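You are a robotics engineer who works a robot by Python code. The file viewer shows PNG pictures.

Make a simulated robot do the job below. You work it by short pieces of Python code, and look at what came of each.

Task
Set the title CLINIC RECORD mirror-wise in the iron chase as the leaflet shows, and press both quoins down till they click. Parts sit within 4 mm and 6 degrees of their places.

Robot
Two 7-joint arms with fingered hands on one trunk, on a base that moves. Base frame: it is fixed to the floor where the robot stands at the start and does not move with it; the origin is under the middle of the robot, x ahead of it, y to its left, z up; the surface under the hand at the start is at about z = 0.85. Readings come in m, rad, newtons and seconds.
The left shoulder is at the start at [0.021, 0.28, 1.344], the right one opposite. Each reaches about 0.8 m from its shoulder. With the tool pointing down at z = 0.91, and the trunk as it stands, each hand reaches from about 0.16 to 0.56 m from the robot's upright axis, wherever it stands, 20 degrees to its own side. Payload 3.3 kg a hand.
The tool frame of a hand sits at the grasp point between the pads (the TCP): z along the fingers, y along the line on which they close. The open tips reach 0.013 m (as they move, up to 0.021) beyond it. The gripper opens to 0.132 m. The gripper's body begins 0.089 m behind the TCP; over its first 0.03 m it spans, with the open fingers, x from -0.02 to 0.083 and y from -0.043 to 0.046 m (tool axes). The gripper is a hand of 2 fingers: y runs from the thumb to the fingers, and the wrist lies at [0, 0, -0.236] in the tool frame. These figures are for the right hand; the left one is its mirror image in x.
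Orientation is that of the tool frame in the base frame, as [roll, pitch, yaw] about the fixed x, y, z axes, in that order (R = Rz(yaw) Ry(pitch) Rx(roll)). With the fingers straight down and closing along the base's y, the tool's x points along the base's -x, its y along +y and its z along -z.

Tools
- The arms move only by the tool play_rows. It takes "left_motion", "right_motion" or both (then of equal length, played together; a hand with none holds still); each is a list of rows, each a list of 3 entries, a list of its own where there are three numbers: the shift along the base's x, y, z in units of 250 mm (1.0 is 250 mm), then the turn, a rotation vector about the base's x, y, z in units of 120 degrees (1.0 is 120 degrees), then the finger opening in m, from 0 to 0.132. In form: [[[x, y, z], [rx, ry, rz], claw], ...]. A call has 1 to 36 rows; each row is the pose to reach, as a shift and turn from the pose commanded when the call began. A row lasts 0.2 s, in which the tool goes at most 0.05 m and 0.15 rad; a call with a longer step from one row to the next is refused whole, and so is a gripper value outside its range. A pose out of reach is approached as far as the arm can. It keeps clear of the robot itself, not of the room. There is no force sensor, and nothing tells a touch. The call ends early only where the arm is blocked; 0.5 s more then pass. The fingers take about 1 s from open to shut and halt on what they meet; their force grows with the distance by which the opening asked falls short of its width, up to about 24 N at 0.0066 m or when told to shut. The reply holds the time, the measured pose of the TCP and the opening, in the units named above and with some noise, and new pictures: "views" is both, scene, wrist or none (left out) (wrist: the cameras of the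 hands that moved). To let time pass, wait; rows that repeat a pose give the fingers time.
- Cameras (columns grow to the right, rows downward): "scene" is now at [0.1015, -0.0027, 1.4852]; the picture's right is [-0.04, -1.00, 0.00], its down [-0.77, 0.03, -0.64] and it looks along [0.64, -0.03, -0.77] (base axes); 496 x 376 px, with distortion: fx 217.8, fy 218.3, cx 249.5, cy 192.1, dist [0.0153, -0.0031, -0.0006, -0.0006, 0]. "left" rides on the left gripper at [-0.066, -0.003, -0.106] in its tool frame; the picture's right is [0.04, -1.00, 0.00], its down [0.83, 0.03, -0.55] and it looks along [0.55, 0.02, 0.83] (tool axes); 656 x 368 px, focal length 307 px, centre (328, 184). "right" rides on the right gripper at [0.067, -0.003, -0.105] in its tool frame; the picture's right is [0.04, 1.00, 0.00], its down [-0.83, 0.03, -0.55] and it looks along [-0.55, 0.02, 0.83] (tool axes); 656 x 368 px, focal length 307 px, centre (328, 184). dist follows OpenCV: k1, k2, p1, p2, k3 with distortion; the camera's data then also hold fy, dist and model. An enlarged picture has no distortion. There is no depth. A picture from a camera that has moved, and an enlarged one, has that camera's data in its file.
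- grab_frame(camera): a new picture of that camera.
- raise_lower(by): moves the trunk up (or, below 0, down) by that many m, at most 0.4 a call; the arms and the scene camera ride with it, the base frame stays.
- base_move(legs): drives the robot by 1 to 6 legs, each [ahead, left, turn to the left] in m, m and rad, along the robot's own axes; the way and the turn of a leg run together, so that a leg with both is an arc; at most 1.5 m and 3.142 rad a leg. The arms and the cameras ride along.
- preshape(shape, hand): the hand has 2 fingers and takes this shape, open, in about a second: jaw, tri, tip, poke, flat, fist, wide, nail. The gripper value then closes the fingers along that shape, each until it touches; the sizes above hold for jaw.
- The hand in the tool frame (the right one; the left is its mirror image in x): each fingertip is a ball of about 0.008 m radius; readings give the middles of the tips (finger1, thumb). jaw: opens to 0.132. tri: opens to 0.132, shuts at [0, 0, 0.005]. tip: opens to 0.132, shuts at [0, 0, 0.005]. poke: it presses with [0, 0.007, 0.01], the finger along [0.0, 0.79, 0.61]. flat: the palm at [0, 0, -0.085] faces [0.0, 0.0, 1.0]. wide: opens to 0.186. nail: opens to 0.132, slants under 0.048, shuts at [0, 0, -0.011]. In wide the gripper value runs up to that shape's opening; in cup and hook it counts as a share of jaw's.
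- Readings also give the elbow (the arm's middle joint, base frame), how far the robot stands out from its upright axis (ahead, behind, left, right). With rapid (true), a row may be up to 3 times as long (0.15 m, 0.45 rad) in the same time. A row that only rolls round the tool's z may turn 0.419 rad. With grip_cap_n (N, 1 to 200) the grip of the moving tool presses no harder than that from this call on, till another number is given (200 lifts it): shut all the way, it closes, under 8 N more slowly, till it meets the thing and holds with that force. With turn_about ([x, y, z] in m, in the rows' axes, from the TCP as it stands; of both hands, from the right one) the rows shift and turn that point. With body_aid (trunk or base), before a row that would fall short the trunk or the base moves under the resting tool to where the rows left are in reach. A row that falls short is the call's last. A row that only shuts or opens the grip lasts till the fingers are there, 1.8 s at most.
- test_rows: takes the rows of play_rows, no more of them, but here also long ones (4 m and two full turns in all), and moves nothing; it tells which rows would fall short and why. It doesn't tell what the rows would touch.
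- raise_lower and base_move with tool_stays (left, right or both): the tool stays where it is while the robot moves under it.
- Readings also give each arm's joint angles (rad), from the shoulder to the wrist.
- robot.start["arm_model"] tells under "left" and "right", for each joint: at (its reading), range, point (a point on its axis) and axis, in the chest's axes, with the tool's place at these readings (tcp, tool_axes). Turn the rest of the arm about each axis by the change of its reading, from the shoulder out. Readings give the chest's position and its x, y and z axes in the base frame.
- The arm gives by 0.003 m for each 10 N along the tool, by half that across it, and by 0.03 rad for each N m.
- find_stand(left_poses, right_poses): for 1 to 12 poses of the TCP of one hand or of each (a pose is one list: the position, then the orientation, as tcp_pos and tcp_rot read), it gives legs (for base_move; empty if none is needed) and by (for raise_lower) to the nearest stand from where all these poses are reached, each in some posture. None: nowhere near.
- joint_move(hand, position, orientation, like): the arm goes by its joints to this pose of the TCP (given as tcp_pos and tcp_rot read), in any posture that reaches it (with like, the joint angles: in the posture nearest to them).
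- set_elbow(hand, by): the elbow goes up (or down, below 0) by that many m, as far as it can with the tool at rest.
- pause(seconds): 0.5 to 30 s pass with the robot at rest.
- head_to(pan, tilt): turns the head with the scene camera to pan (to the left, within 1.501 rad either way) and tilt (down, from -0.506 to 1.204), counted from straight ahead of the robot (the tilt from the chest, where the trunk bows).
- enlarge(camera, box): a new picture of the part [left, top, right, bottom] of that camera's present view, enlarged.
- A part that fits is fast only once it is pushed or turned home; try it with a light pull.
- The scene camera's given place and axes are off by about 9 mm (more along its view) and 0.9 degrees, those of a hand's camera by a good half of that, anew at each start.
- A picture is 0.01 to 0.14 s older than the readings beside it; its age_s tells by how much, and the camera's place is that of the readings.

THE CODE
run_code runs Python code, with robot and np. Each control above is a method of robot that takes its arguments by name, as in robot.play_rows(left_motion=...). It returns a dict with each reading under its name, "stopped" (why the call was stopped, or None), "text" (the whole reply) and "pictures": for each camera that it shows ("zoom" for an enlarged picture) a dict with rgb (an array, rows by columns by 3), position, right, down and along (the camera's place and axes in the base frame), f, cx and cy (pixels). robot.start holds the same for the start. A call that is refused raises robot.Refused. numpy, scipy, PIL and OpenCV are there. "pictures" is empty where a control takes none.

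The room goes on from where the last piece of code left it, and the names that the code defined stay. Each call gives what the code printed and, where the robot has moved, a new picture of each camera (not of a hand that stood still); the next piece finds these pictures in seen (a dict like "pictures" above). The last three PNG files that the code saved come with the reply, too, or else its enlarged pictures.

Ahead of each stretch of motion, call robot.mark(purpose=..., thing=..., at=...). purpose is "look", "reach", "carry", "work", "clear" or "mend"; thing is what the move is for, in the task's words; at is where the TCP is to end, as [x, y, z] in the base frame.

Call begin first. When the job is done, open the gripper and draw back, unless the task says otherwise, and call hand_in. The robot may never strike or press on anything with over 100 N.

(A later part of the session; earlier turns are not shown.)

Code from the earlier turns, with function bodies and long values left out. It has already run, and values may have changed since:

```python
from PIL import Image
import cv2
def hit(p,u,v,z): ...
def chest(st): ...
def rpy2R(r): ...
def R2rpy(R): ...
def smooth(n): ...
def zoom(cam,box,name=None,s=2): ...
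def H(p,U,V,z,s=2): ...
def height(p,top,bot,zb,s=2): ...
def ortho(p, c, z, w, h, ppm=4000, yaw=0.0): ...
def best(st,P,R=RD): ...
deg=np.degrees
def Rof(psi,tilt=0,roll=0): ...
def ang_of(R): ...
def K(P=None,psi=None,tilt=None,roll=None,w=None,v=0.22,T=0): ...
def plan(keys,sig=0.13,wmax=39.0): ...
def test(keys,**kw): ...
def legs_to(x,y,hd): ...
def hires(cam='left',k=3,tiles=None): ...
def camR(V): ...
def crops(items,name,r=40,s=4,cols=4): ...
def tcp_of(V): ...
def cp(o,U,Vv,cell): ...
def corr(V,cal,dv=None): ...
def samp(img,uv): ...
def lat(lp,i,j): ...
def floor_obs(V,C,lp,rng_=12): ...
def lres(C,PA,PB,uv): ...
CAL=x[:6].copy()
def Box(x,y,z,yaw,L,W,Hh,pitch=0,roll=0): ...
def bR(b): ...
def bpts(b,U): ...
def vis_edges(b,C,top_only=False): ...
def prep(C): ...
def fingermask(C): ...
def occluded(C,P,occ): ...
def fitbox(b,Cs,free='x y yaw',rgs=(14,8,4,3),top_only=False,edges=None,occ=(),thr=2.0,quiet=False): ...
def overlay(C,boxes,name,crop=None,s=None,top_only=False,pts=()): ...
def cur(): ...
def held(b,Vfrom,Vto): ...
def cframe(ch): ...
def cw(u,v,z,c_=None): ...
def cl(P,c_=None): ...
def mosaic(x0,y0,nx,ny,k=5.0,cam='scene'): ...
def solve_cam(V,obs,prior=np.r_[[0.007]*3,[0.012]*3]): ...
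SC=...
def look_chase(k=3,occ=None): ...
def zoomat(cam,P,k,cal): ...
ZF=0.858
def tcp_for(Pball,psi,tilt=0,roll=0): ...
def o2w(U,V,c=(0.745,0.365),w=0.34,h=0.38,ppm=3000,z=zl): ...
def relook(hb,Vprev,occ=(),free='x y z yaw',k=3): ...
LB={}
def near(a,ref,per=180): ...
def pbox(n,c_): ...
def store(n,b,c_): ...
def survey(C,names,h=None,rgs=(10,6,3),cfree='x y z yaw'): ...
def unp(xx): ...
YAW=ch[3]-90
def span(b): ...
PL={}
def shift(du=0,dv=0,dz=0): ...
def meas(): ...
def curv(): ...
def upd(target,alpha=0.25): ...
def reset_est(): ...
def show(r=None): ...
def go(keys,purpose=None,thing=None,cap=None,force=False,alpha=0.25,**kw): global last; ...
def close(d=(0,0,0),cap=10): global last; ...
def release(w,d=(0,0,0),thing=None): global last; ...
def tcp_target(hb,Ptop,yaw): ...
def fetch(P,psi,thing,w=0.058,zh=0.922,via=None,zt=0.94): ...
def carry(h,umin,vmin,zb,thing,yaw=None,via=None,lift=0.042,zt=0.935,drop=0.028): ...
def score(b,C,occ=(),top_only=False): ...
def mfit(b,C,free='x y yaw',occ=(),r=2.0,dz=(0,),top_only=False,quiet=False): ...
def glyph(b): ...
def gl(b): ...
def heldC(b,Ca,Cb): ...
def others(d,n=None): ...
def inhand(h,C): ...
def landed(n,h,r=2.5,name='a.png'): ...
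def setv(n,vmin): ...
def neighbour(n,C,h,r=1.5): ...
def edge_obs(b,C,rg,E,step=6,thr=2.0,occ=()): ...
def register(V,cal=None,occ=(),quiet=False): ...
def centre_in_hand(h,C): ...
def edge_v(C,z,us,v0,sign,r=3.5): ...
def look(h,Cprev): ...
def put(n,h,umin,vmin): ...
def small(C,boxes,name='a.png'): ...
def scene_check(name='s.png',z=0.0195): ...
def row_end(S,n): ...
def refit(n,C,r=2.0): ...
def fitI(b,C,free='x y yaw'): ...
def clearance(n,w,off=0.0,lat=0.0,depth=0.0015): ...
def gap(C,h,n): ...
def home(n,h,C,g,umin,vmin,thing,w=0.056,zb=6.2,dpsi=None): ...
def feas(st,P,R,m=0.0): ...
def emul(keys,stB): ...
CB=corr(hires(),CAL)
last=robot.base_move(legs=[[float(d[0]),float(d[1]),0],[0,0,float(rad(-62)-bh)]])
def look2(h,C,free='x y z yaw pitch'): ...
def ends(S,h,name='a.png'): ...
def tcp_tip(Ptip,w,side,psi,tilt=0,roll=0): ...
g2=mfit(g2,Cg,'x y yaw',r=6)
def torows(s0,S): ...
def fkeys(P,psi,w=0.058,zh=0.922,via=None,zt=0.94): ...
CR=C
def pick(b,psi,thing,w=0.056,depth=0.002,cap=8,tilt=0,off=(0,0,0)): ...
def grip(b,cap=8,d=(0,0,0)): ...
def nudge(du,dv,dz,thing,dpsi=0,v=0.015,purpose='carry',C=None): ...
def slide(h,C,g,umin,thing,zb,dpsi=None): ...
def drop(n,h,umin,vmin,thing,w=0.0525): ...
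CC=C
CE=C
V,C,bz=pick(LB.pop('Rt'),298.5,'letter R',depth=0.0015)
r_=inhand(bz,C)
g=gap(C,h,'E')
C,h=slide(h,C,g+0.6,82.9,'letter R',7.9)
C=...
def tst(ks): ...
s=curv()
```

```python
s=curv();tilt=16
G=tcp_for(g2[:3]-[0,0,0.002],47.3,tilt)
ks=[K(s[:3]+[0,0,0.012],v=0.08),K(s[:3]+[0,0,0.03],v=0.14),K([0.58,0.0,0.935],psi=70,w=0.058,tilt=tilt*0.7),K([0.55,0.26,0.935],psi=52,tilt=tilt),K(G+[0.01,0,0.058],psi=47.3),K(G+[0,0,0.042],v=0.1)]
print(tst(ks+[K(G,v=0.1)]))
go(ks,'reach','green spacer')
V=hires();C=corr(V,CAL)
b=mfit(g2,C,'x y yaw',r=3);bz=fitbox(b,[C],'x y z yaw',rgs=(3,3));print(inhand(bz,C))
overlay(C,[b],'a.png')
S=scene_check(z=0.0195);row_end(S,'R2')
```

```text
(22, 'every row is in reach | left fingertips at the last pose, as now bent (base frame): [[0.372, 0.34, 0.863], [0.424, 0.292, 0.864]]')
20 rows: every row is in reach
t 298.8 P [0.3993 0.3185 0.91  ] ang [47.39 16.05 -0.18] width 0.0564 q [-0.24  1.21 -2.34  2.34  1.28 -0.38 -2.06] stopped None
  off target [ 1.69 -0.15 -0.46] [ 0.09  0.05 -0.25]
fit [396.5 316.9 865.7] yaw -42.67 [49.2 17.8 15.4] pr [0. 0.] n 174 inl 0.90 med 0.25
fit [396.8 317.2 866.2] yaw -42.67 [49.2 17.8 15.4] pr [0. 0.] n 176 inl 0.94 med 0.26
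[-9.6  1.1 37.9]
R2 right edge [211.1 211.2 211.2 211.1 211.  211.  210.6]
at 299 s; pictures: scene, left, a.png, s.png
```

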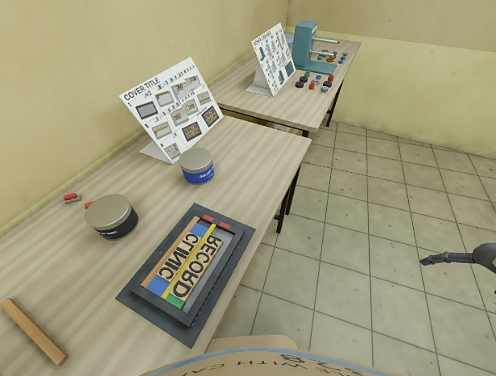

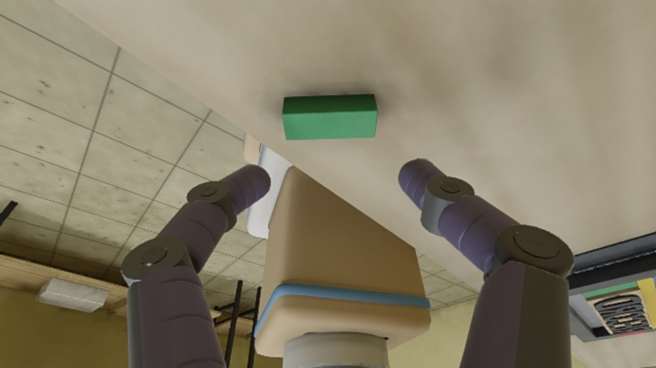

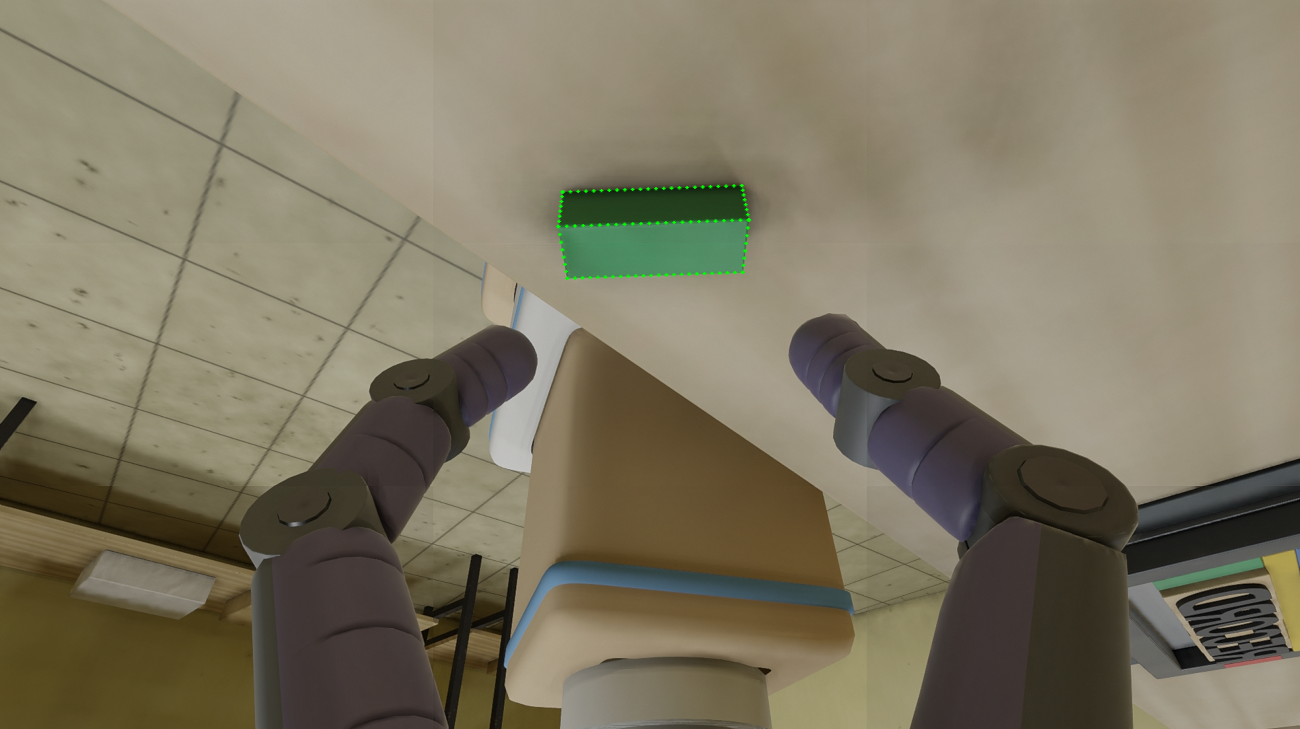

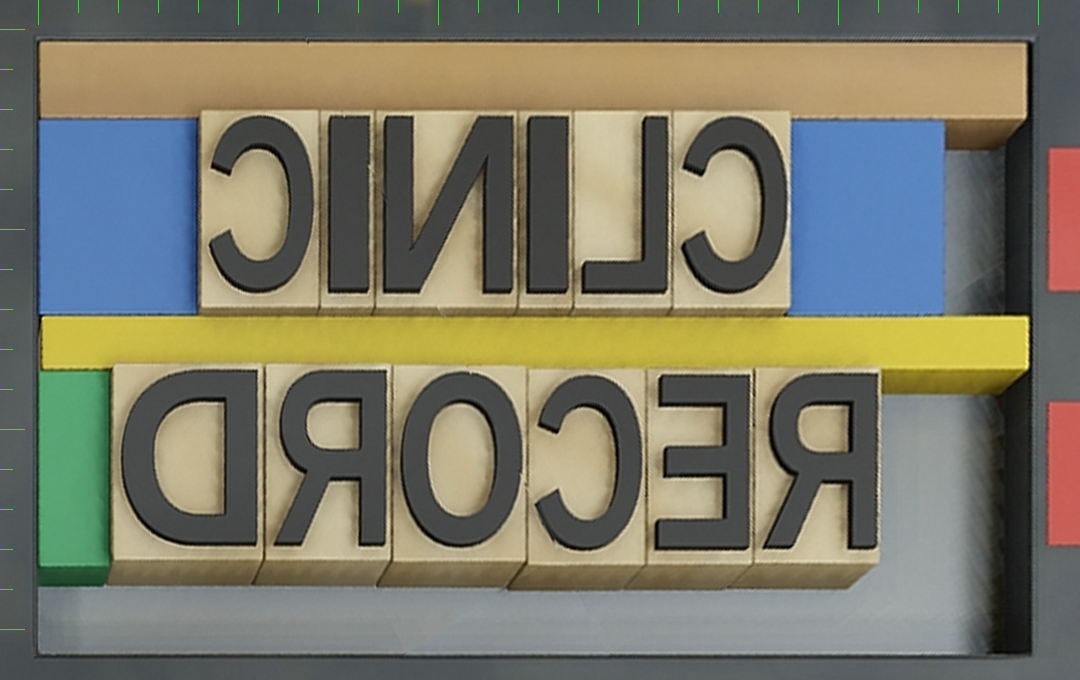

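```python
setv('R2',178.9)
V,C,bz=pick(b,47.3,'green spacer',w=0.057,depth=0.0016,tilt=16)
def depth_of(bz,C):
    P,R=tcp_of(C.get('raw',C));dv=C.get('dv',np.zeros(6));d=bz[:3]-(P+dv[:3]+0.005*R[:,2]);return (bR(bz).T@d*1000).round(1)
print(depth_of(bz,C));small(C,[bz],'a.png')
```

```text
5 rows: every row is in reach
t 300.1 P [0.3983 0.3182 0.8679] ang [47.38 16.04 -0.31] width 0.0564 q [-0.28  1.18 -2.15  2.18  1.09 -0.43 -1.89] stopped None
  off target [ 0.82  0.34 -0.98] [ 0.08  0.04 -0.31]
fit [396.2 317.7 864.5] yaw -42.74 [49.2 17.8 15.4] pr [0. 0.] n 210 inl 0.97 med 0.25
before closing: top rel. balls [ 0.8  1.2 -1.3] with fixed z [-0.   1.5 -2.7]
[-1.2 -0.4  1.4]
at 300 s; pictures: scene, left, a.png
```

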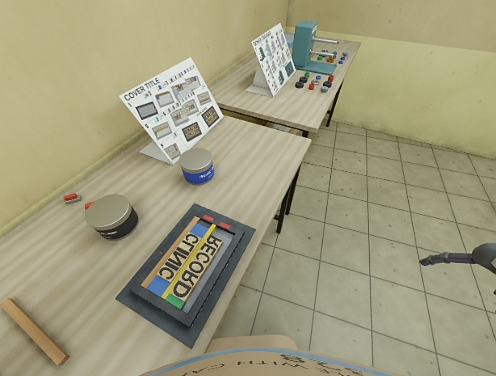

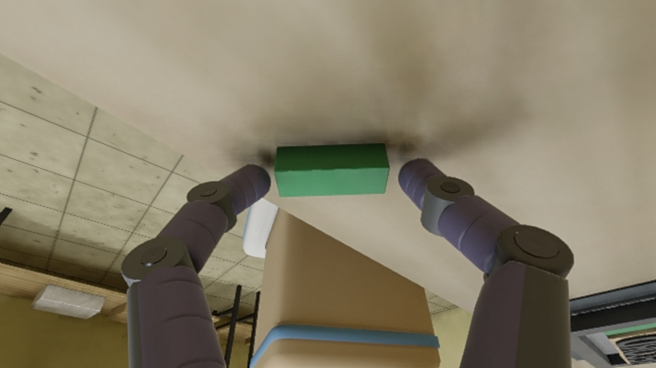

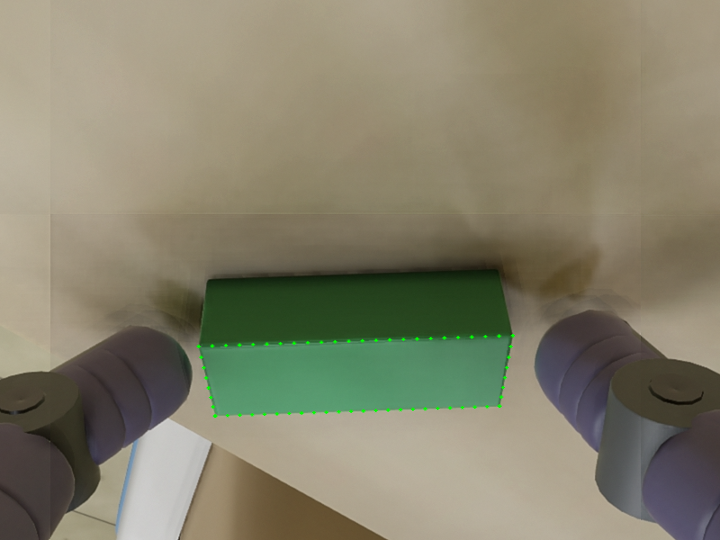

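```python
C,h=grip(bz);print(depth_of(h,C))
assert 0.043<last['left_width']<0.049
yaw=near(YAW,h[3]+41,360)
T,psi=tcp_target(h,cw(88+24.6,216+8.9,ZF+0.016+h[6]),yaw);s=curv()
ks=[K(s[:3]+[0,0,0.018],v=0.08),K(s[:3]+[0.01,0,0.045],v=0.14),K([0.55,0.26,0.935],psi=52),K([0.58,0.0,0.935],psi=70),K(T+[0,0,0.038]+shift(3,3,0),psi=psi),K(T+[0,0,0.02],v=0.1),K(T,v=0.06)]
print(tst(ks))
go(ks,'carry','green spacer')
C,h=look(h,C);small(C,[h,PL['R2']],'a.png');g=gap(C,h,'R2');print(g,depth_of(h,C))
```

```text
t 301.3 P [0.3995 0.3186 0.8681] ang [47.36 16.07 -0.12] width 0.0451 q [-0.28  1.18 -2.14  2.18  1.09 -0.44 -1.89] stopped None
  off [ 1.81  0.58 -0.58]
fit [398.3 317.7 865.3] yaw -42.74 [49.2 17.8 15.4] pr [0. 0.] n 188 inl 0.91 med 0.25
top rel. balls (tool) [ 0.6  0.4 -1.9] yaw rel -0.1
[-0.4 -0.   2. ]
(23, 'every row is in reach | left fingertips at the last pose, as now bent (base frame): [[0.415, -0.273, 0.888], [0.477, -0.275, 0.889]]')
23 rows: every row is in reach
t 307.0 P [ 0.4452 -0.2702  0.8914] ang [87.85 15.7  -0.24] width 0.0001 q [ 1.17  0.15 -1.57  1.26 -1.12 -0.5   0.46] stopped None
  off target [-0.68  1.04 -0.8 ] [-0.33 -0.32 -0.15]
reg [-0.6 -0.6  1.  -1.  -0.3  0.3] [(155, 0.25), (125, 0.48), (59, 1.6), (1, 0.41)]
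held u 89.2..138.5 v 215.4..233.5 bottom 16.2..16.4 dyaw -0.28
neighbour edge [[210.4, 20.6], [210.5, 9.3], [210.6, 3.9], [209.5, 4.6]] held edge [[215.0, 13.5], [217.4, -0.1], [217.4, 41.0]] model 215.5
7.026518234624376 [-0.3 -0.1  2.1]
at 307 s; pictures: scene, left, a.png
```

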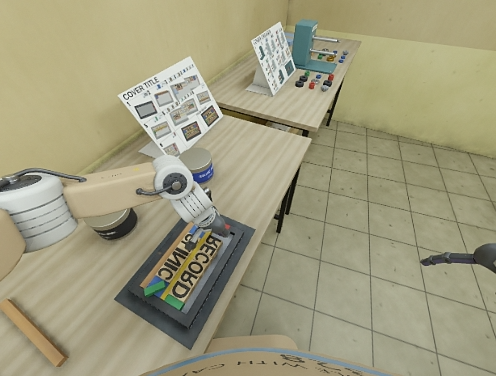

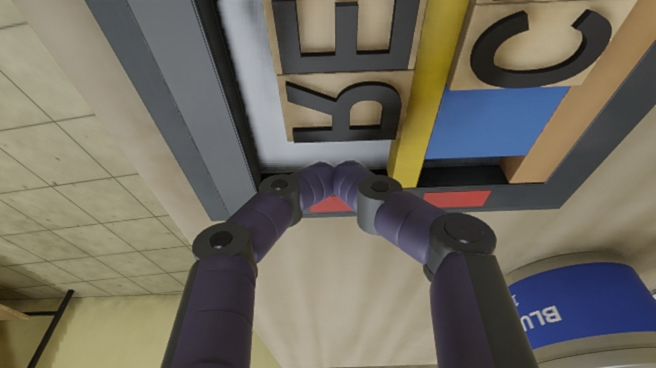

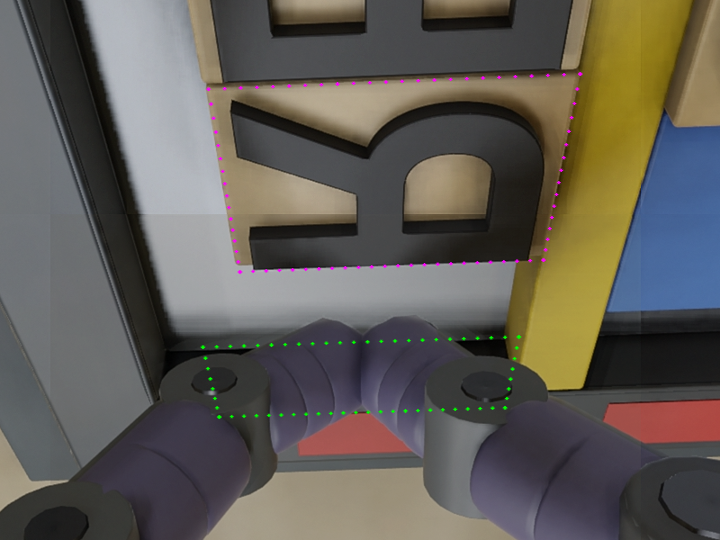

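```python
S=scene_check(z=0.0195)
Z=zoom('scene',[120,255,200,335],'z.png',2)
M=mosaic(125,200,2,2,6.0);Image.fromarray(S['rgb']).save('m.png');print(S['rgb'].shape)
```

```text
(742, 982, 3)
at 307 s; pictures: s.png, z.png, m.png
```

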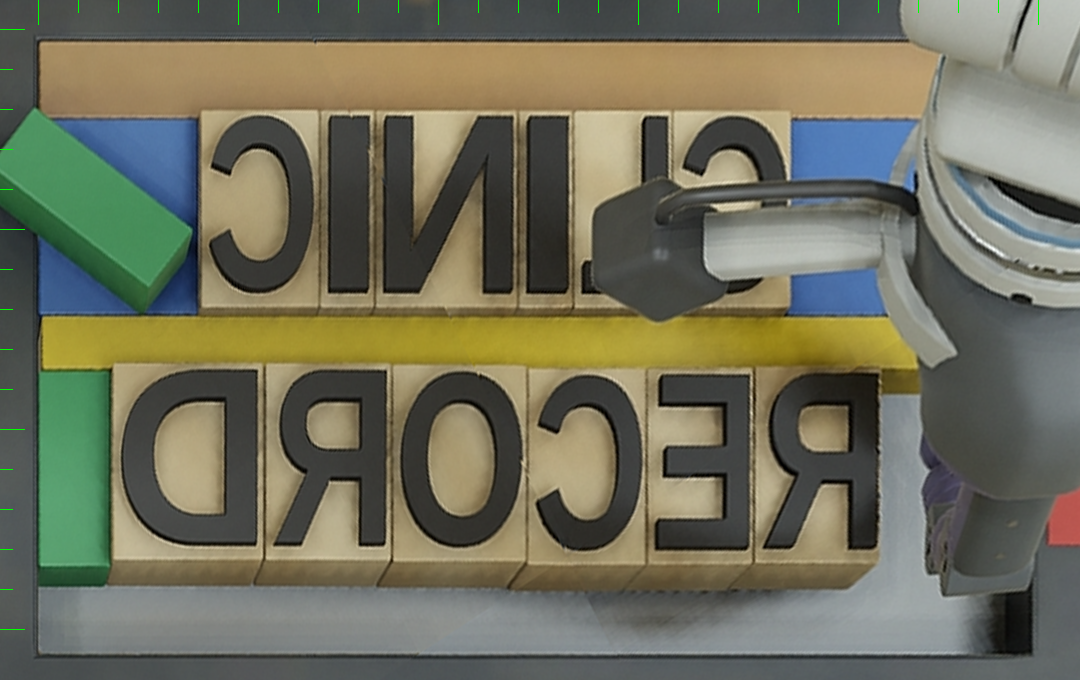

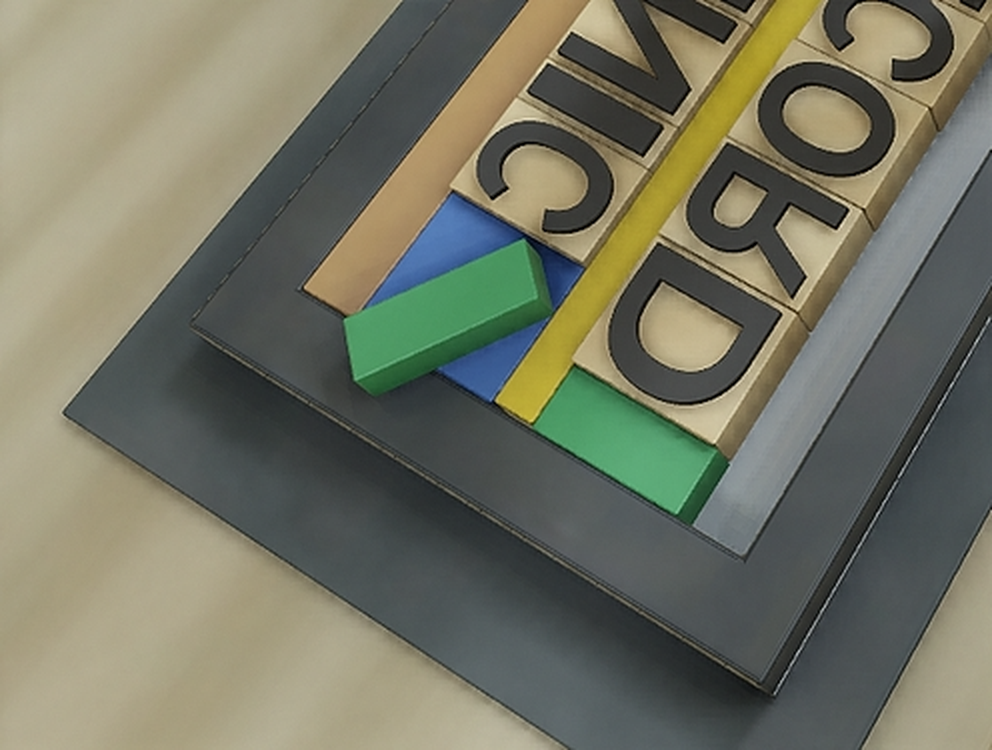

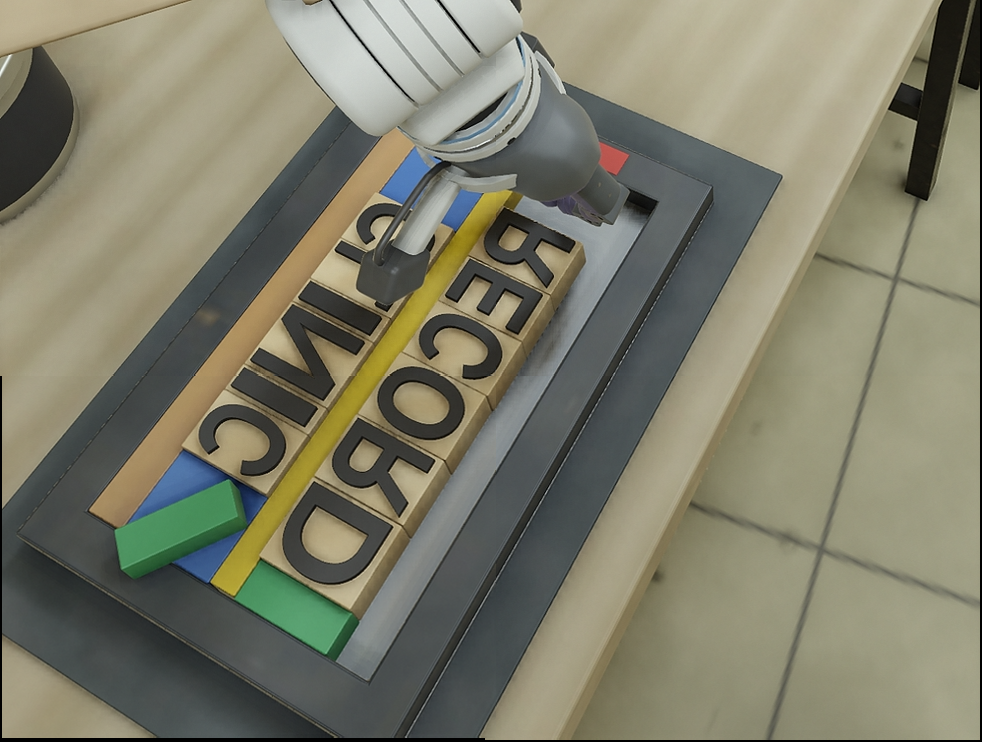

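```python
res={}
for nm,(W_,H_) in dict(flat=(0.0178,0.0154),side=(0.0154,0.0178)).items():
    zt=ZF+0.0155+H_
    Pp=np.array([hit(S,u,v,zt) for u,v in [(115,532),(229,480),(239,511),(121,570)]])
    c=Pp.mean(0);d=(Pp[1]+Pp[2]-Pp[0]-Pp[3]);yw=deg(np.arctan2(d[1],d[0]))
    print(nm,cl(Pp).round(1).tolist(),yw)
    b0=Box(c[0],c[1],zt,yw,0.0492,W_,H_)
    b1=fitbox(b0,[S],'x y yaw',rgs=(5,3,3));res[nm]=b1
    b2=fitbox(b1,[S],'x y yaw W L',rgs=(3,3))
overlay(S,[res['flat']],'a.png',crop=(80,440,300,610),s=4);overlay(S,[res['side']],'b.png',crop=(80,440,300,610),s=4)
```

```text
flat [[26.5, -2.1, 30.9], [56.0, 36.9, 30.9], [68.8, 28.4, 30.9], [39.9, -12.7, 30.9]] -128.0487457446975
fit [517.3 -62.4 888.9] yaw -129.65 [49.2 17.8 15.4] pr [0. 0.] n 77 inl 1.00 med 0.24
fit [517.3 -62.4 888.9] yaw -129.68 [49.1 17.9 15.4] pr [0. 0.] n 79 inl 1.00 med 0.07
side [[27.8, -2.2, 33.3], [57.2, 36.6, 33.3], [69.9, 28.2, 33.3], [41.1, -12.8, 33.3]] -128.0487457446975
fit [516.1 -62.  891.3] yaw -129.92 [49.2 15.4 17.8] pr [0. 0.] n 69 inl 0.43 med 1.43
fit [516.6 -62.4 891.3] yaw -129.83 [48.9 16.8 17.8] pr [0. 0.] n 79 inl 0.71 med 0.32
at 307 s; pictures: a.png, b.png
```

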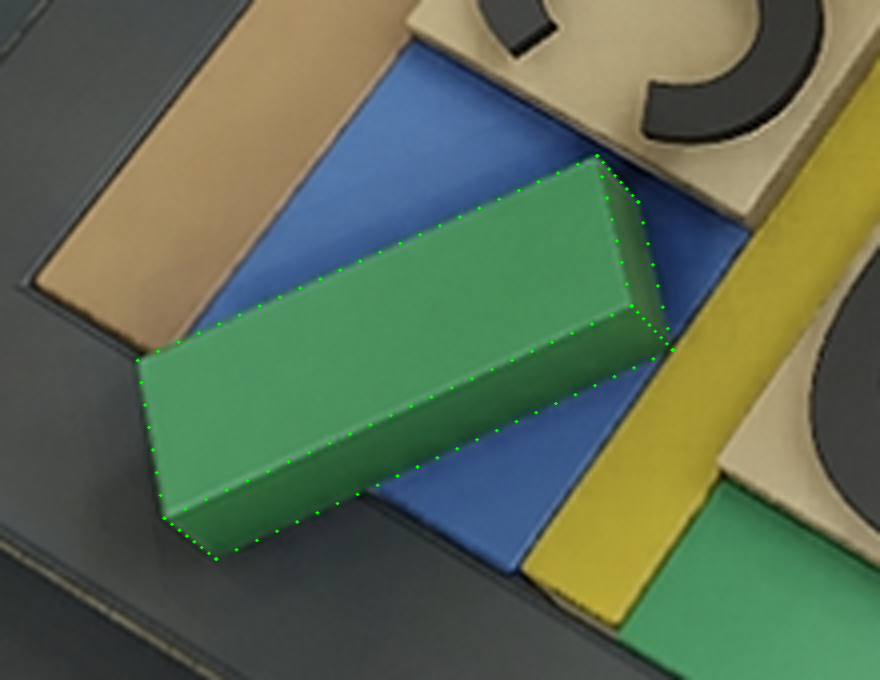

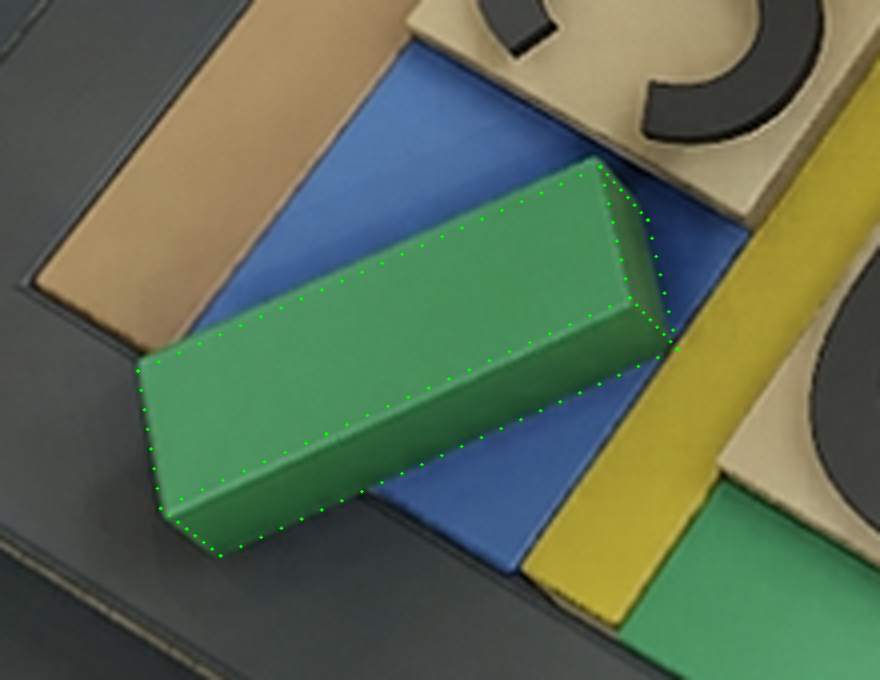

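```python
b=res['flat'];ax=bR(b)[:,0];print(cl(b[:3]),cl(b[:3]+ax*0.0246))
s=curv();psi=b[3]+270
G=tcp_for(b[:3],psi)
go([K(s[:3]+[0,0,0.018],v=0.09),K(s[:3]+[0.005,0.02,0.04],v=0.15,w=0.02),K(G+[0,0,0.045],psi=psi,tilt=0,roll=0,w=0.057),K(G+[0,0,0.028],v=0.08)],'mend','green spacer')
V=hires();C=register(V,occ=[b]);bz=mfit(b,C,'x y yaw',r=1.5);print(cl(bz[:3]),depth_of(bz,C),depth_of(b,C))
overlay(C,[bz,b],'a.png')
```

```text
[47.8187 12.3895 30.9   ] [62.8718 31.8462 30.9   ]
12 rows: every row is in reach
t 309.9 P [ 0.5151 -0.0629  0.9238] ang [140.4    0.02   0.14] width 0.0568 q [ 1.45  0.58 -1.96  2.06 -1.2  -0.3   1.85] stopped None
  off target [-2.17 -0.55  1.93] [0.05 0.02 0.14]
reg [ 1.4 -0.4 -0.5  0.7 -0.5  0.1] [(215, 1.06), (128, 0.19), (41, 0.34), (50, 0.29)]
fit [517.4 -62.3 888.9] yaw -129.36 [49.2 17.8 15.4] pr [0. 0.] n 171 inl 0.93 med 0.25
[47.7545 12.2627 30.9   ] [ -1.4  -0.  -29.4] [ -1.3  -0.  -29.4]
at 310 s; pictures: scene, left, a.png
```

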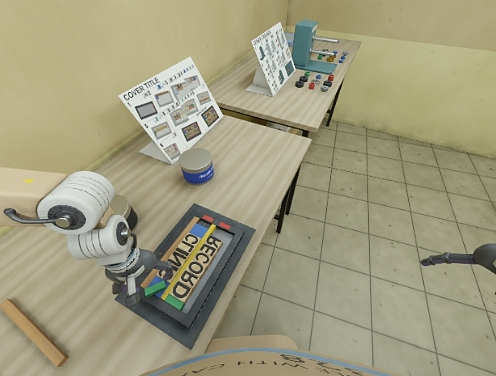

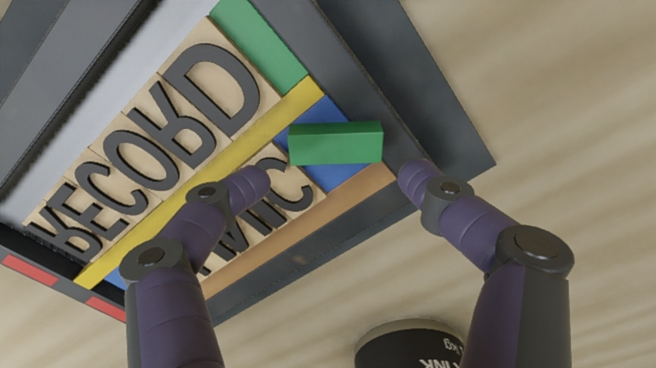

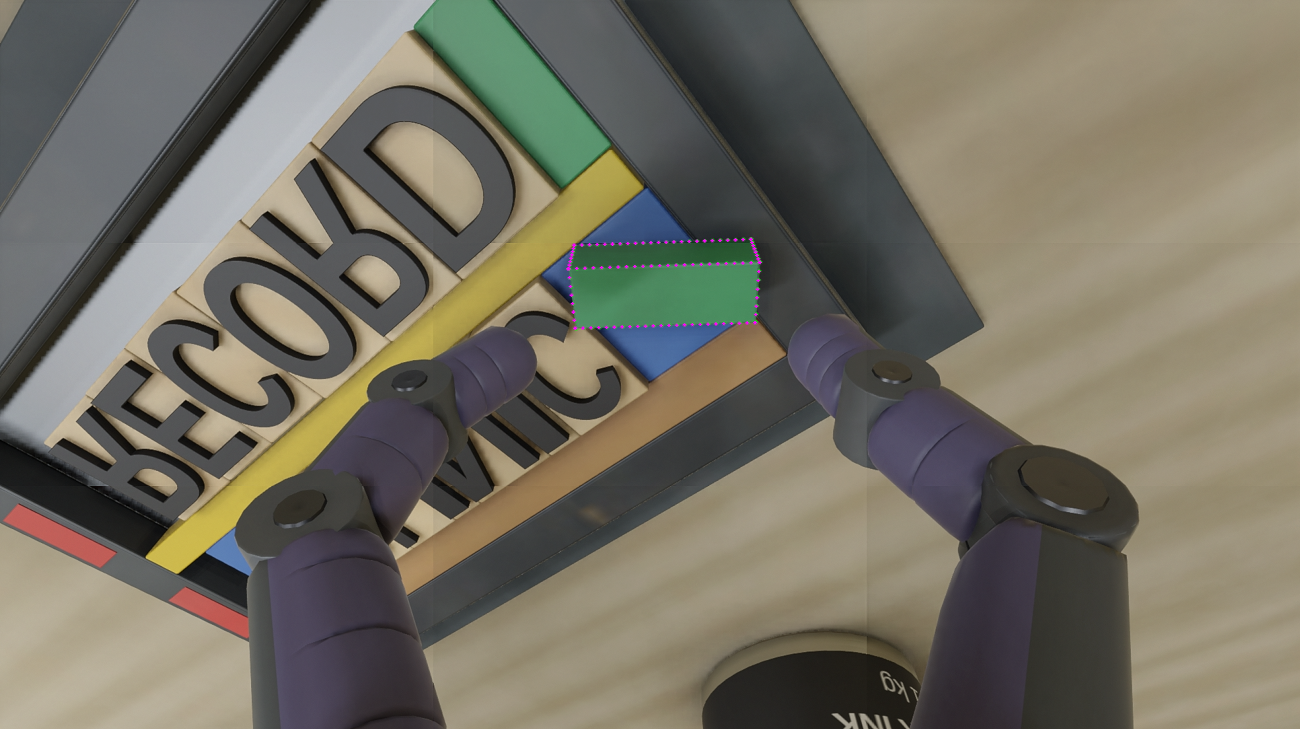

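```python
b=bz;ax=bR(b)[:,0];psi=b[3]+270;G=tcp_for(b[:3],psi)-[0,0,0.0004]
go([K(G-ax*0.0015+[0,0,0.008],psi=psi,v=0.07),K(G-ax*0.002+[0,0,0.001],v=0.04),K(G-ax*0.008-[0,0,0.0026],v=0.025)],'mend','green spacer',sig=0.09)
V=hires();b1=b.copy();b1[:3]-=ax*0.004;C=register(V,occ=[b1]);bz=mfit(b1,C,'x y yaw',r=2);bz=fitbox(bz,[C],'x y z yaw',rgs=(3,3));print(cl(bz[:3]),depth_of(bz,C))
small(C,[bz],'a.png')
```

```text
5 rows: every row is in reach
t 311.3 P [ 0.5199 -0.0546  0.8904] ang [140.71  -0.2   -0.14] width 0.0571 q [ 1.37  0.59 -1.99  1.98 -1.13 -0.36  1.76] stopped None
  off target [-2.56  1.46 -0.54] [ 0.07 -0.21 -0.17]
reg [ 1.7 -1.5  1.  -1.  -0.6  0.9] [(201, 0.85), (135, 0.21), (55, 0.35), (7, 0.44)]
fit [519.5 -59.4 888.9] yaw -129.81 [49.2 17.8 15.4] pr [0. 0.] n 194 inl 0.97 med 0.26
fit [519.4 -59.3 889.1] yaw -129.81 [49.2 17.8 15.4] pr [0. 0.] n 195 inl 0.97 med 0.25
[45.8657  9.2771 31.1247] [3.9 0.4 2.8]
at 311 s; pictures: scene, left, a.png
```

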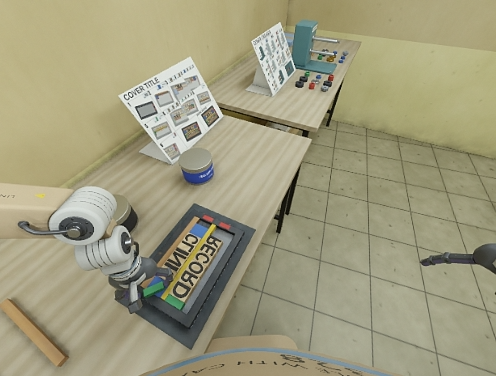

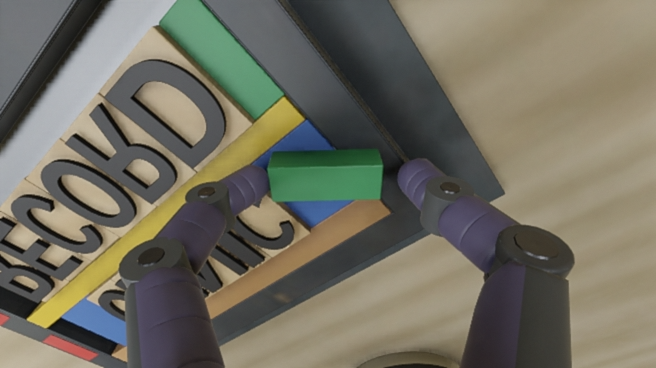

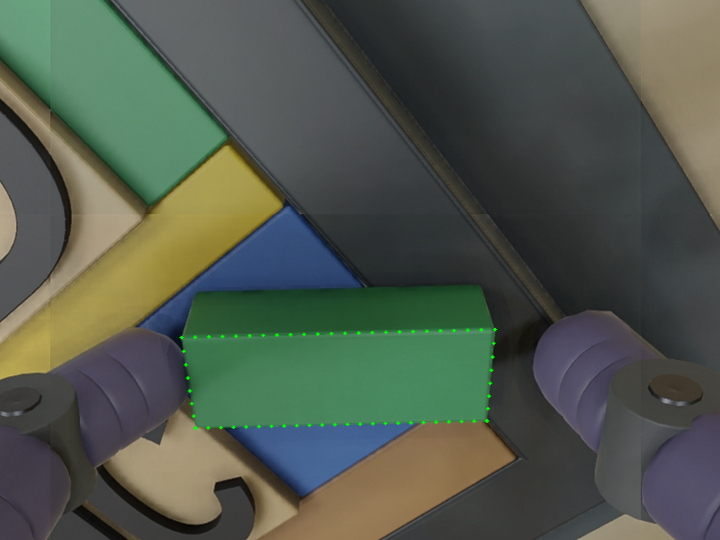

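```python
close(cap=8);V=hires();b1=bz.copy();b1[:3]-=ax*0.0039;C=register(V,occ=[b1]);h=centre_in_hand(mfit(b1,C,'x y z yaw',r=1.5),C);print(depth_of(h,C))
assert 0.043<last['left_width']<0.049 and depth_of(h,C)[2]>2
yaw=near(YAW,h[3]-52,180)
T,psi=tcp_target(h,cw(88+24.6,215.5+8.9,ZF+0.0165+h[6]),yaw);s=curv();print(psi)
ks=[K(s[:3]+[0,0,0.014],v=0.07),K(s[:3]+[-0.003,-0.01,0.026],v=0.1),K(T+[0,0,0.026]+shift(1,-4,0),psi=psi,v=0.16),K(T+[0,0,0.014],v=0.08),K(T,v=0.05)]
go(ks,'carry','green spacer')
C,h=look(h,C);small(C,[h,PL['R2']],'a.png');g=gap(C,h,'R2');print(g,depth_of(h,C))
```

```text
t 312.5 P [ 0.5198 -0.0549  0.8905] ang [140.75  -0.19  -0.14] width 0.0445 q [ 1.37  0.59 -1.99  1.98 -1.14 -0.36  1.76] stopped None
  off [-1.98  0.82 -0.29]
reg [ 1.7 -1.5  0.9 -0.8 -0.6  1.5] [(199, 0.93), (136, 0.22), (55, 0.6), (7, 0.93)]
fit [521.6 -57.  889.2] yaw -129.79 [49.2 17.8 15.4] pr [0. 0.] n 176 inl 0.94 med 0.25
[0.4 0.4 2.8]
88.61212863288699
12 rows: every row is in reach
t 315.9 P [ 0.4463 -0.2721  0.8917] ang [88.71 -0.05  0.07] width 0.0444 q [ 1.41 -0.22 -2.18  0.75 -1.04  0.29  0.6 ] stopped None
  off target [ 0.26 -2.67  0.54] [0.09 0.03 0.11]
reg [ 0.8 -0.3 -0.  -0.3  0.2  0.6] [(141, 0.39), (190, 0.15), (22, 2.99)]
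held u 86.8..136.0 v 216.0..233.9 bottom 16.0..16.2 dyaw 0.04
neighbour edge [[211.2, 43.7], [211.3, 46.4], [210.5, 7.2], [210.5, 11.5]] held edge [[216.0, 37.1], [216.0, 45.5], [216.2, 39.8]] model 216.0
4.7501231341780965 [0.5 0.3 2.7]
at 316 s; pictures: scene, left, a.png
```

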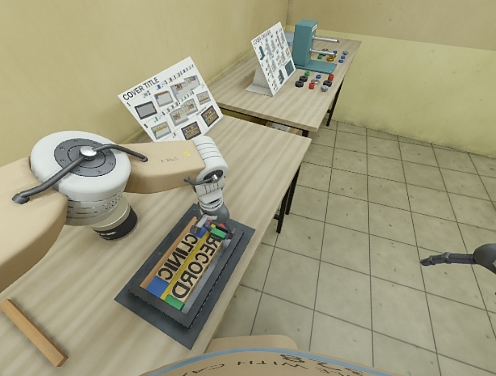

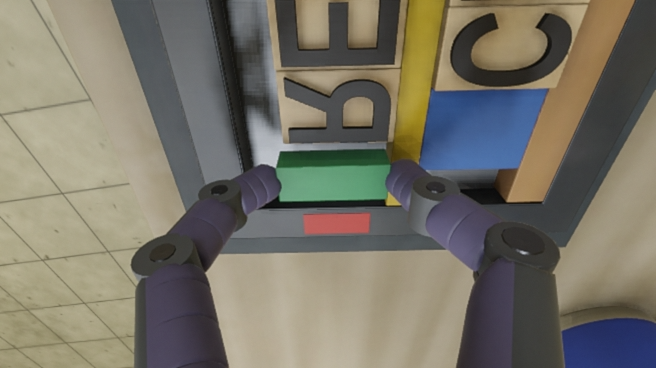

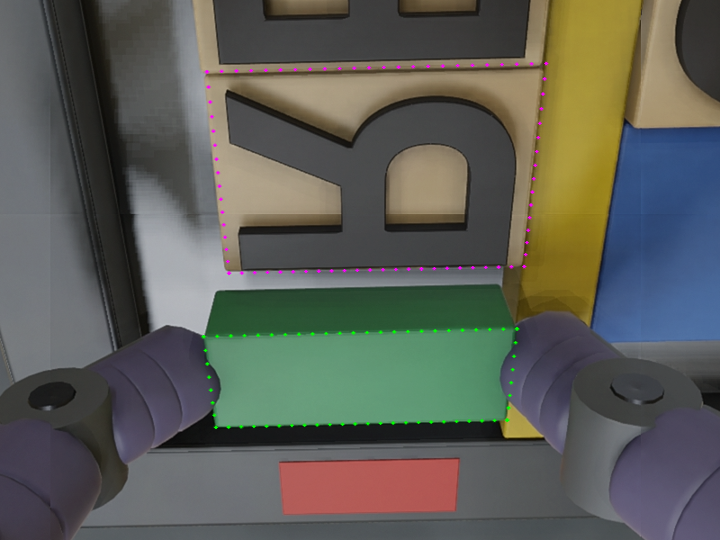

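```python
s=meas();c=curv();P=(s[:3]+C['dv'][:3]+c[:3])/2;print(cl(P)-cl(c[:3]))
go([K(P+shift(-0.3,-2.5,-3.6),v=0.02),K(P+shift(-2.8,-4.8,-3.8),v=0.015)],'carry','green spacer',sig=0.07)
C,h=look(h,C);small(C,[h,PL['R2']],'a.png');g=gap(C,h,'R2');print(g,depth_of(h,C))
```

```text
[-0.547   1.1185  0.2011]
3 rows: every row is in reach
t 316.9 P [ 0.4501 -0.2665  0.8878] ang [88.77  0.    0.09] width 0.0444 q [ 1.41 -0.19 -2.17  0.79 -1.04  0.26  0.61] stopped None
  off target [0.55 0.04 0.06] [0.13 0.08 0.1 ]
reg [ 0.8 -0.3 -0.1 -0.6  0.5  0. ] [(177, 0.3), (198, 0.41), (14, 0.42), (62, 0.51)]
held u 83.2..132.5 v 210.4..228.3 bottom 11.9..12.2 dyaw 0.07
neighbour edge [[210.2, 38.1], [210.1, 35.0], [210.3, 25.7], [210.0, 50.5]] held edge [[210.1, 34.3], [210.2, 47.2], [210.5, 46.4]] model 210.4
0.23850777972640458 [0.5 0.4 2.7]
at 317 s; pictures: scene, left, a.png
```

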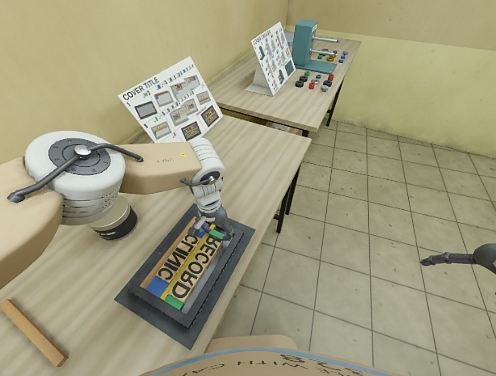

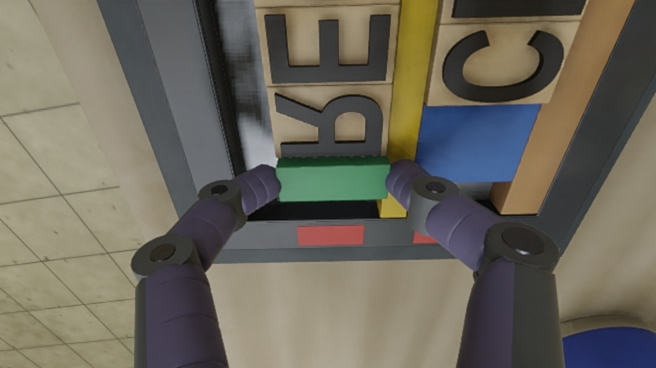

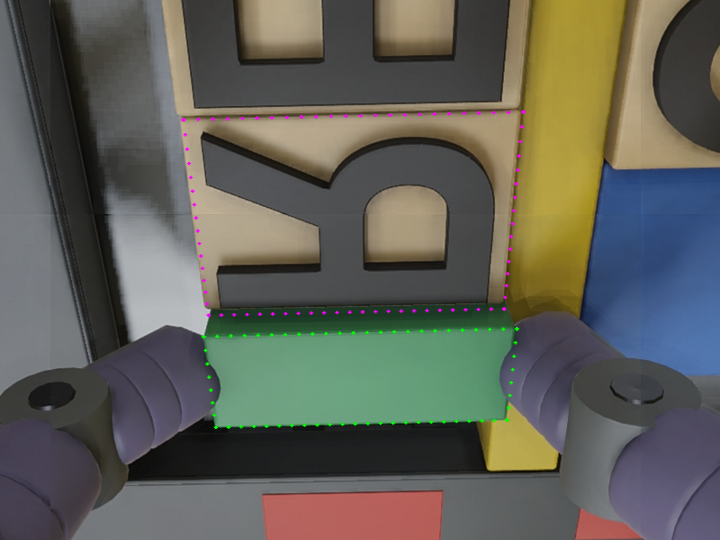

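```python
C=drop('green2',h,83.3,210.9,'green spacer',w=0.056)
bz=mfit(PL['green2'],C,'x y yaw',r=1.5,occ=others(PL,'green2'),top_only=True);print(span(bz))
```

```text
t 318.0 P [ 0.4503 -0.2664  0.8881] ang [88.77 -0.02  0.07] width 0.0555 q [ 1.41 -0.19 -2.17  0.79 -1.04  0.26  0.61] stopped None
fit [ 449.3 -267.3  873.4] yaw -2.01 [49.2 17.8 15.4] pr [0. 0.] n 64 inl 1.00 med 0.12
u 84.3..133.5 v 210.5..228.4 bottom 0.0..0.0 dyaw -0.09
at 318 s; pictures: scene, left, b.png
```

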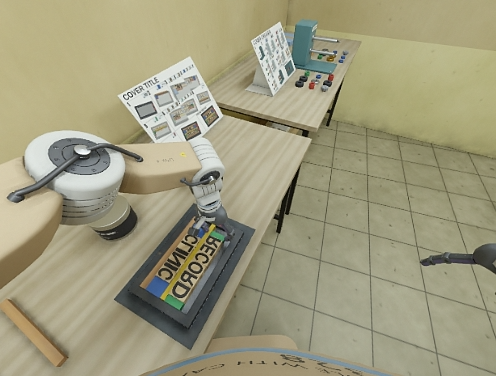

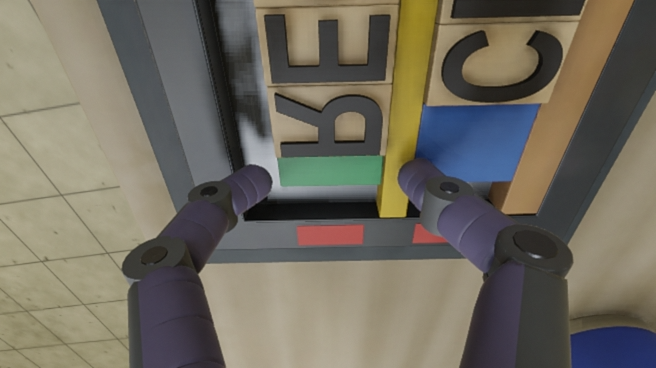

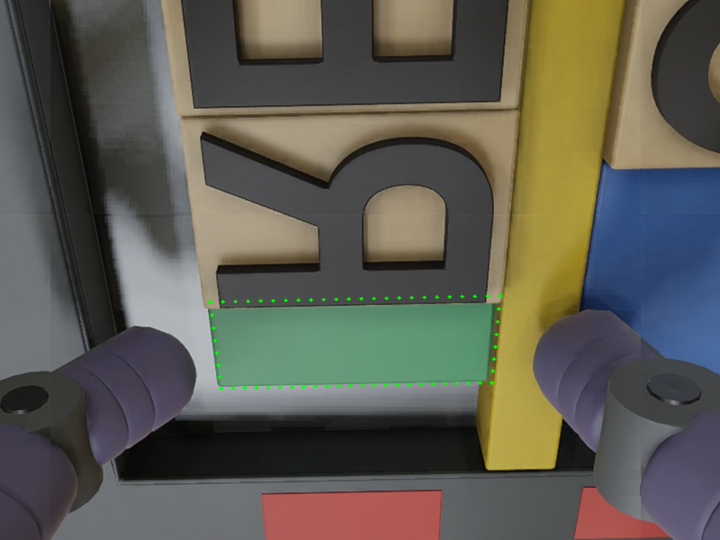

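```python
PL['green2']=bz.copy();setv('green2',211.0)
Mb=mosaic(0,255,1,1,4.0) if False else None
Zb3=corr(zoom('scene',[0,280,120,370]),SC,S['dv'])
Image.fromarray(Zb3['rgb'].astype(np.uint8)).save('z.png');print(Zb3['rgb'].shape, PL['bar1'])
Image.fromarray(cv2.resize(CB['rgb'].astype(np.uint8),None,fx=0.6,fy=0.6)).save('a.png')
```

```text
(375, 496, 3) [ 0.5509 -0.1762  0.8735 88.0759  0.2485  0.0194  0.0154  0.      0.    ]
at 318 s; pictures: z.png, a.png
```

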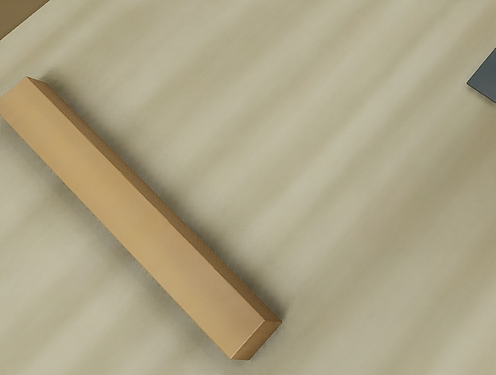

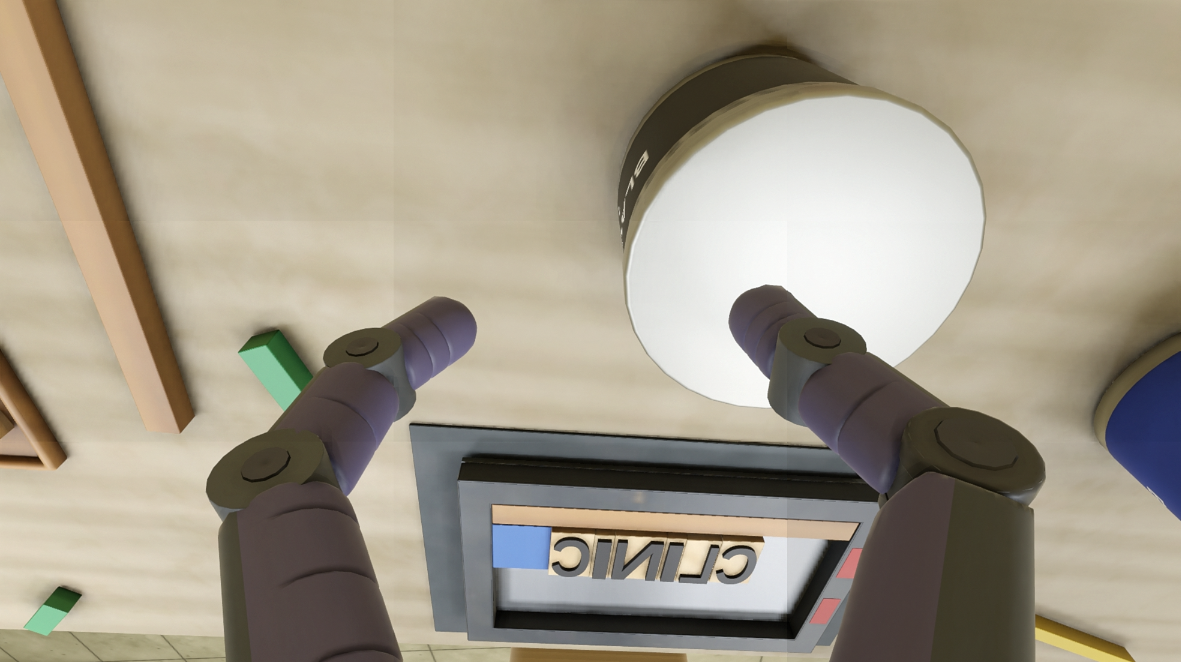

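```python
zt=0.8501+0.0154
A_=hit(Zb3,230,359,zt);B_=hit(Zb3,265,322,zt);E_=hit(Zb3,29,77,zt)
d=(E_-B_);print(np.linalg.norm(d),np.linalg.norm(A_-B_));yw=deg(np.arctan2(d[1],d[0]))
c=(A_+B_)/2+d/2
bar=fitbox(Box(c[0],c[1],zt,yw,0.2485,0.0194,0.0154),[Zb3],'x y yaw',rgs=(6,4,3))
_=fitbox(bar,[Zb3],'x y yaw L W',rgs=(3,3))
for nm,C_ in (('CB',CB),('CR',CR),('CC',CC),('CE',CE)):
    try: print(nm,end=' ');_=fitbox(bar,[C_],'x y yaw',rgs=(20,10,5,3))
    except Exception as e: print(e)
overlay(Zb3,[bar],'a.png',s=2)
```

```text
0.24784381199139605 0.018632007793550134
fit [738.2 132.2 865.5] yaw -5.32 [248.5  19.4  15.4] pr [0. 0.] n 189 inl 0.97 med 0.26
fit [738.5 132.1 865.5] yaw -5.30 [249.4  19.1  15.4] pr [0. 0.] n 191 inl 1.00 med 0.23
CB fit [736.2 133.6 865.5] yaw -5.29 [248.5  19.4  15.4] pr [0. 0.] n 369 inl 0.88 med 0.42
CR fit [736.  131.1 865.5] yaw -5.27 [248.5  19.4  15.4] pr [0. 0.] n 395 inl 0.92 med 0.25
CC fit [738.6 131.9 865.5] yaw -5.22 [248.5  19.4  15.4] pr [0. 0.] n 193 inl 0.92 med 0.43
CE fit [736.8 133.4 865.5] yaw -5.22 [248.5  19.4  15.4] pr [0. 0.] n 51 inl 0.82 med 0.25
at 318 s; pictures: a.png
```

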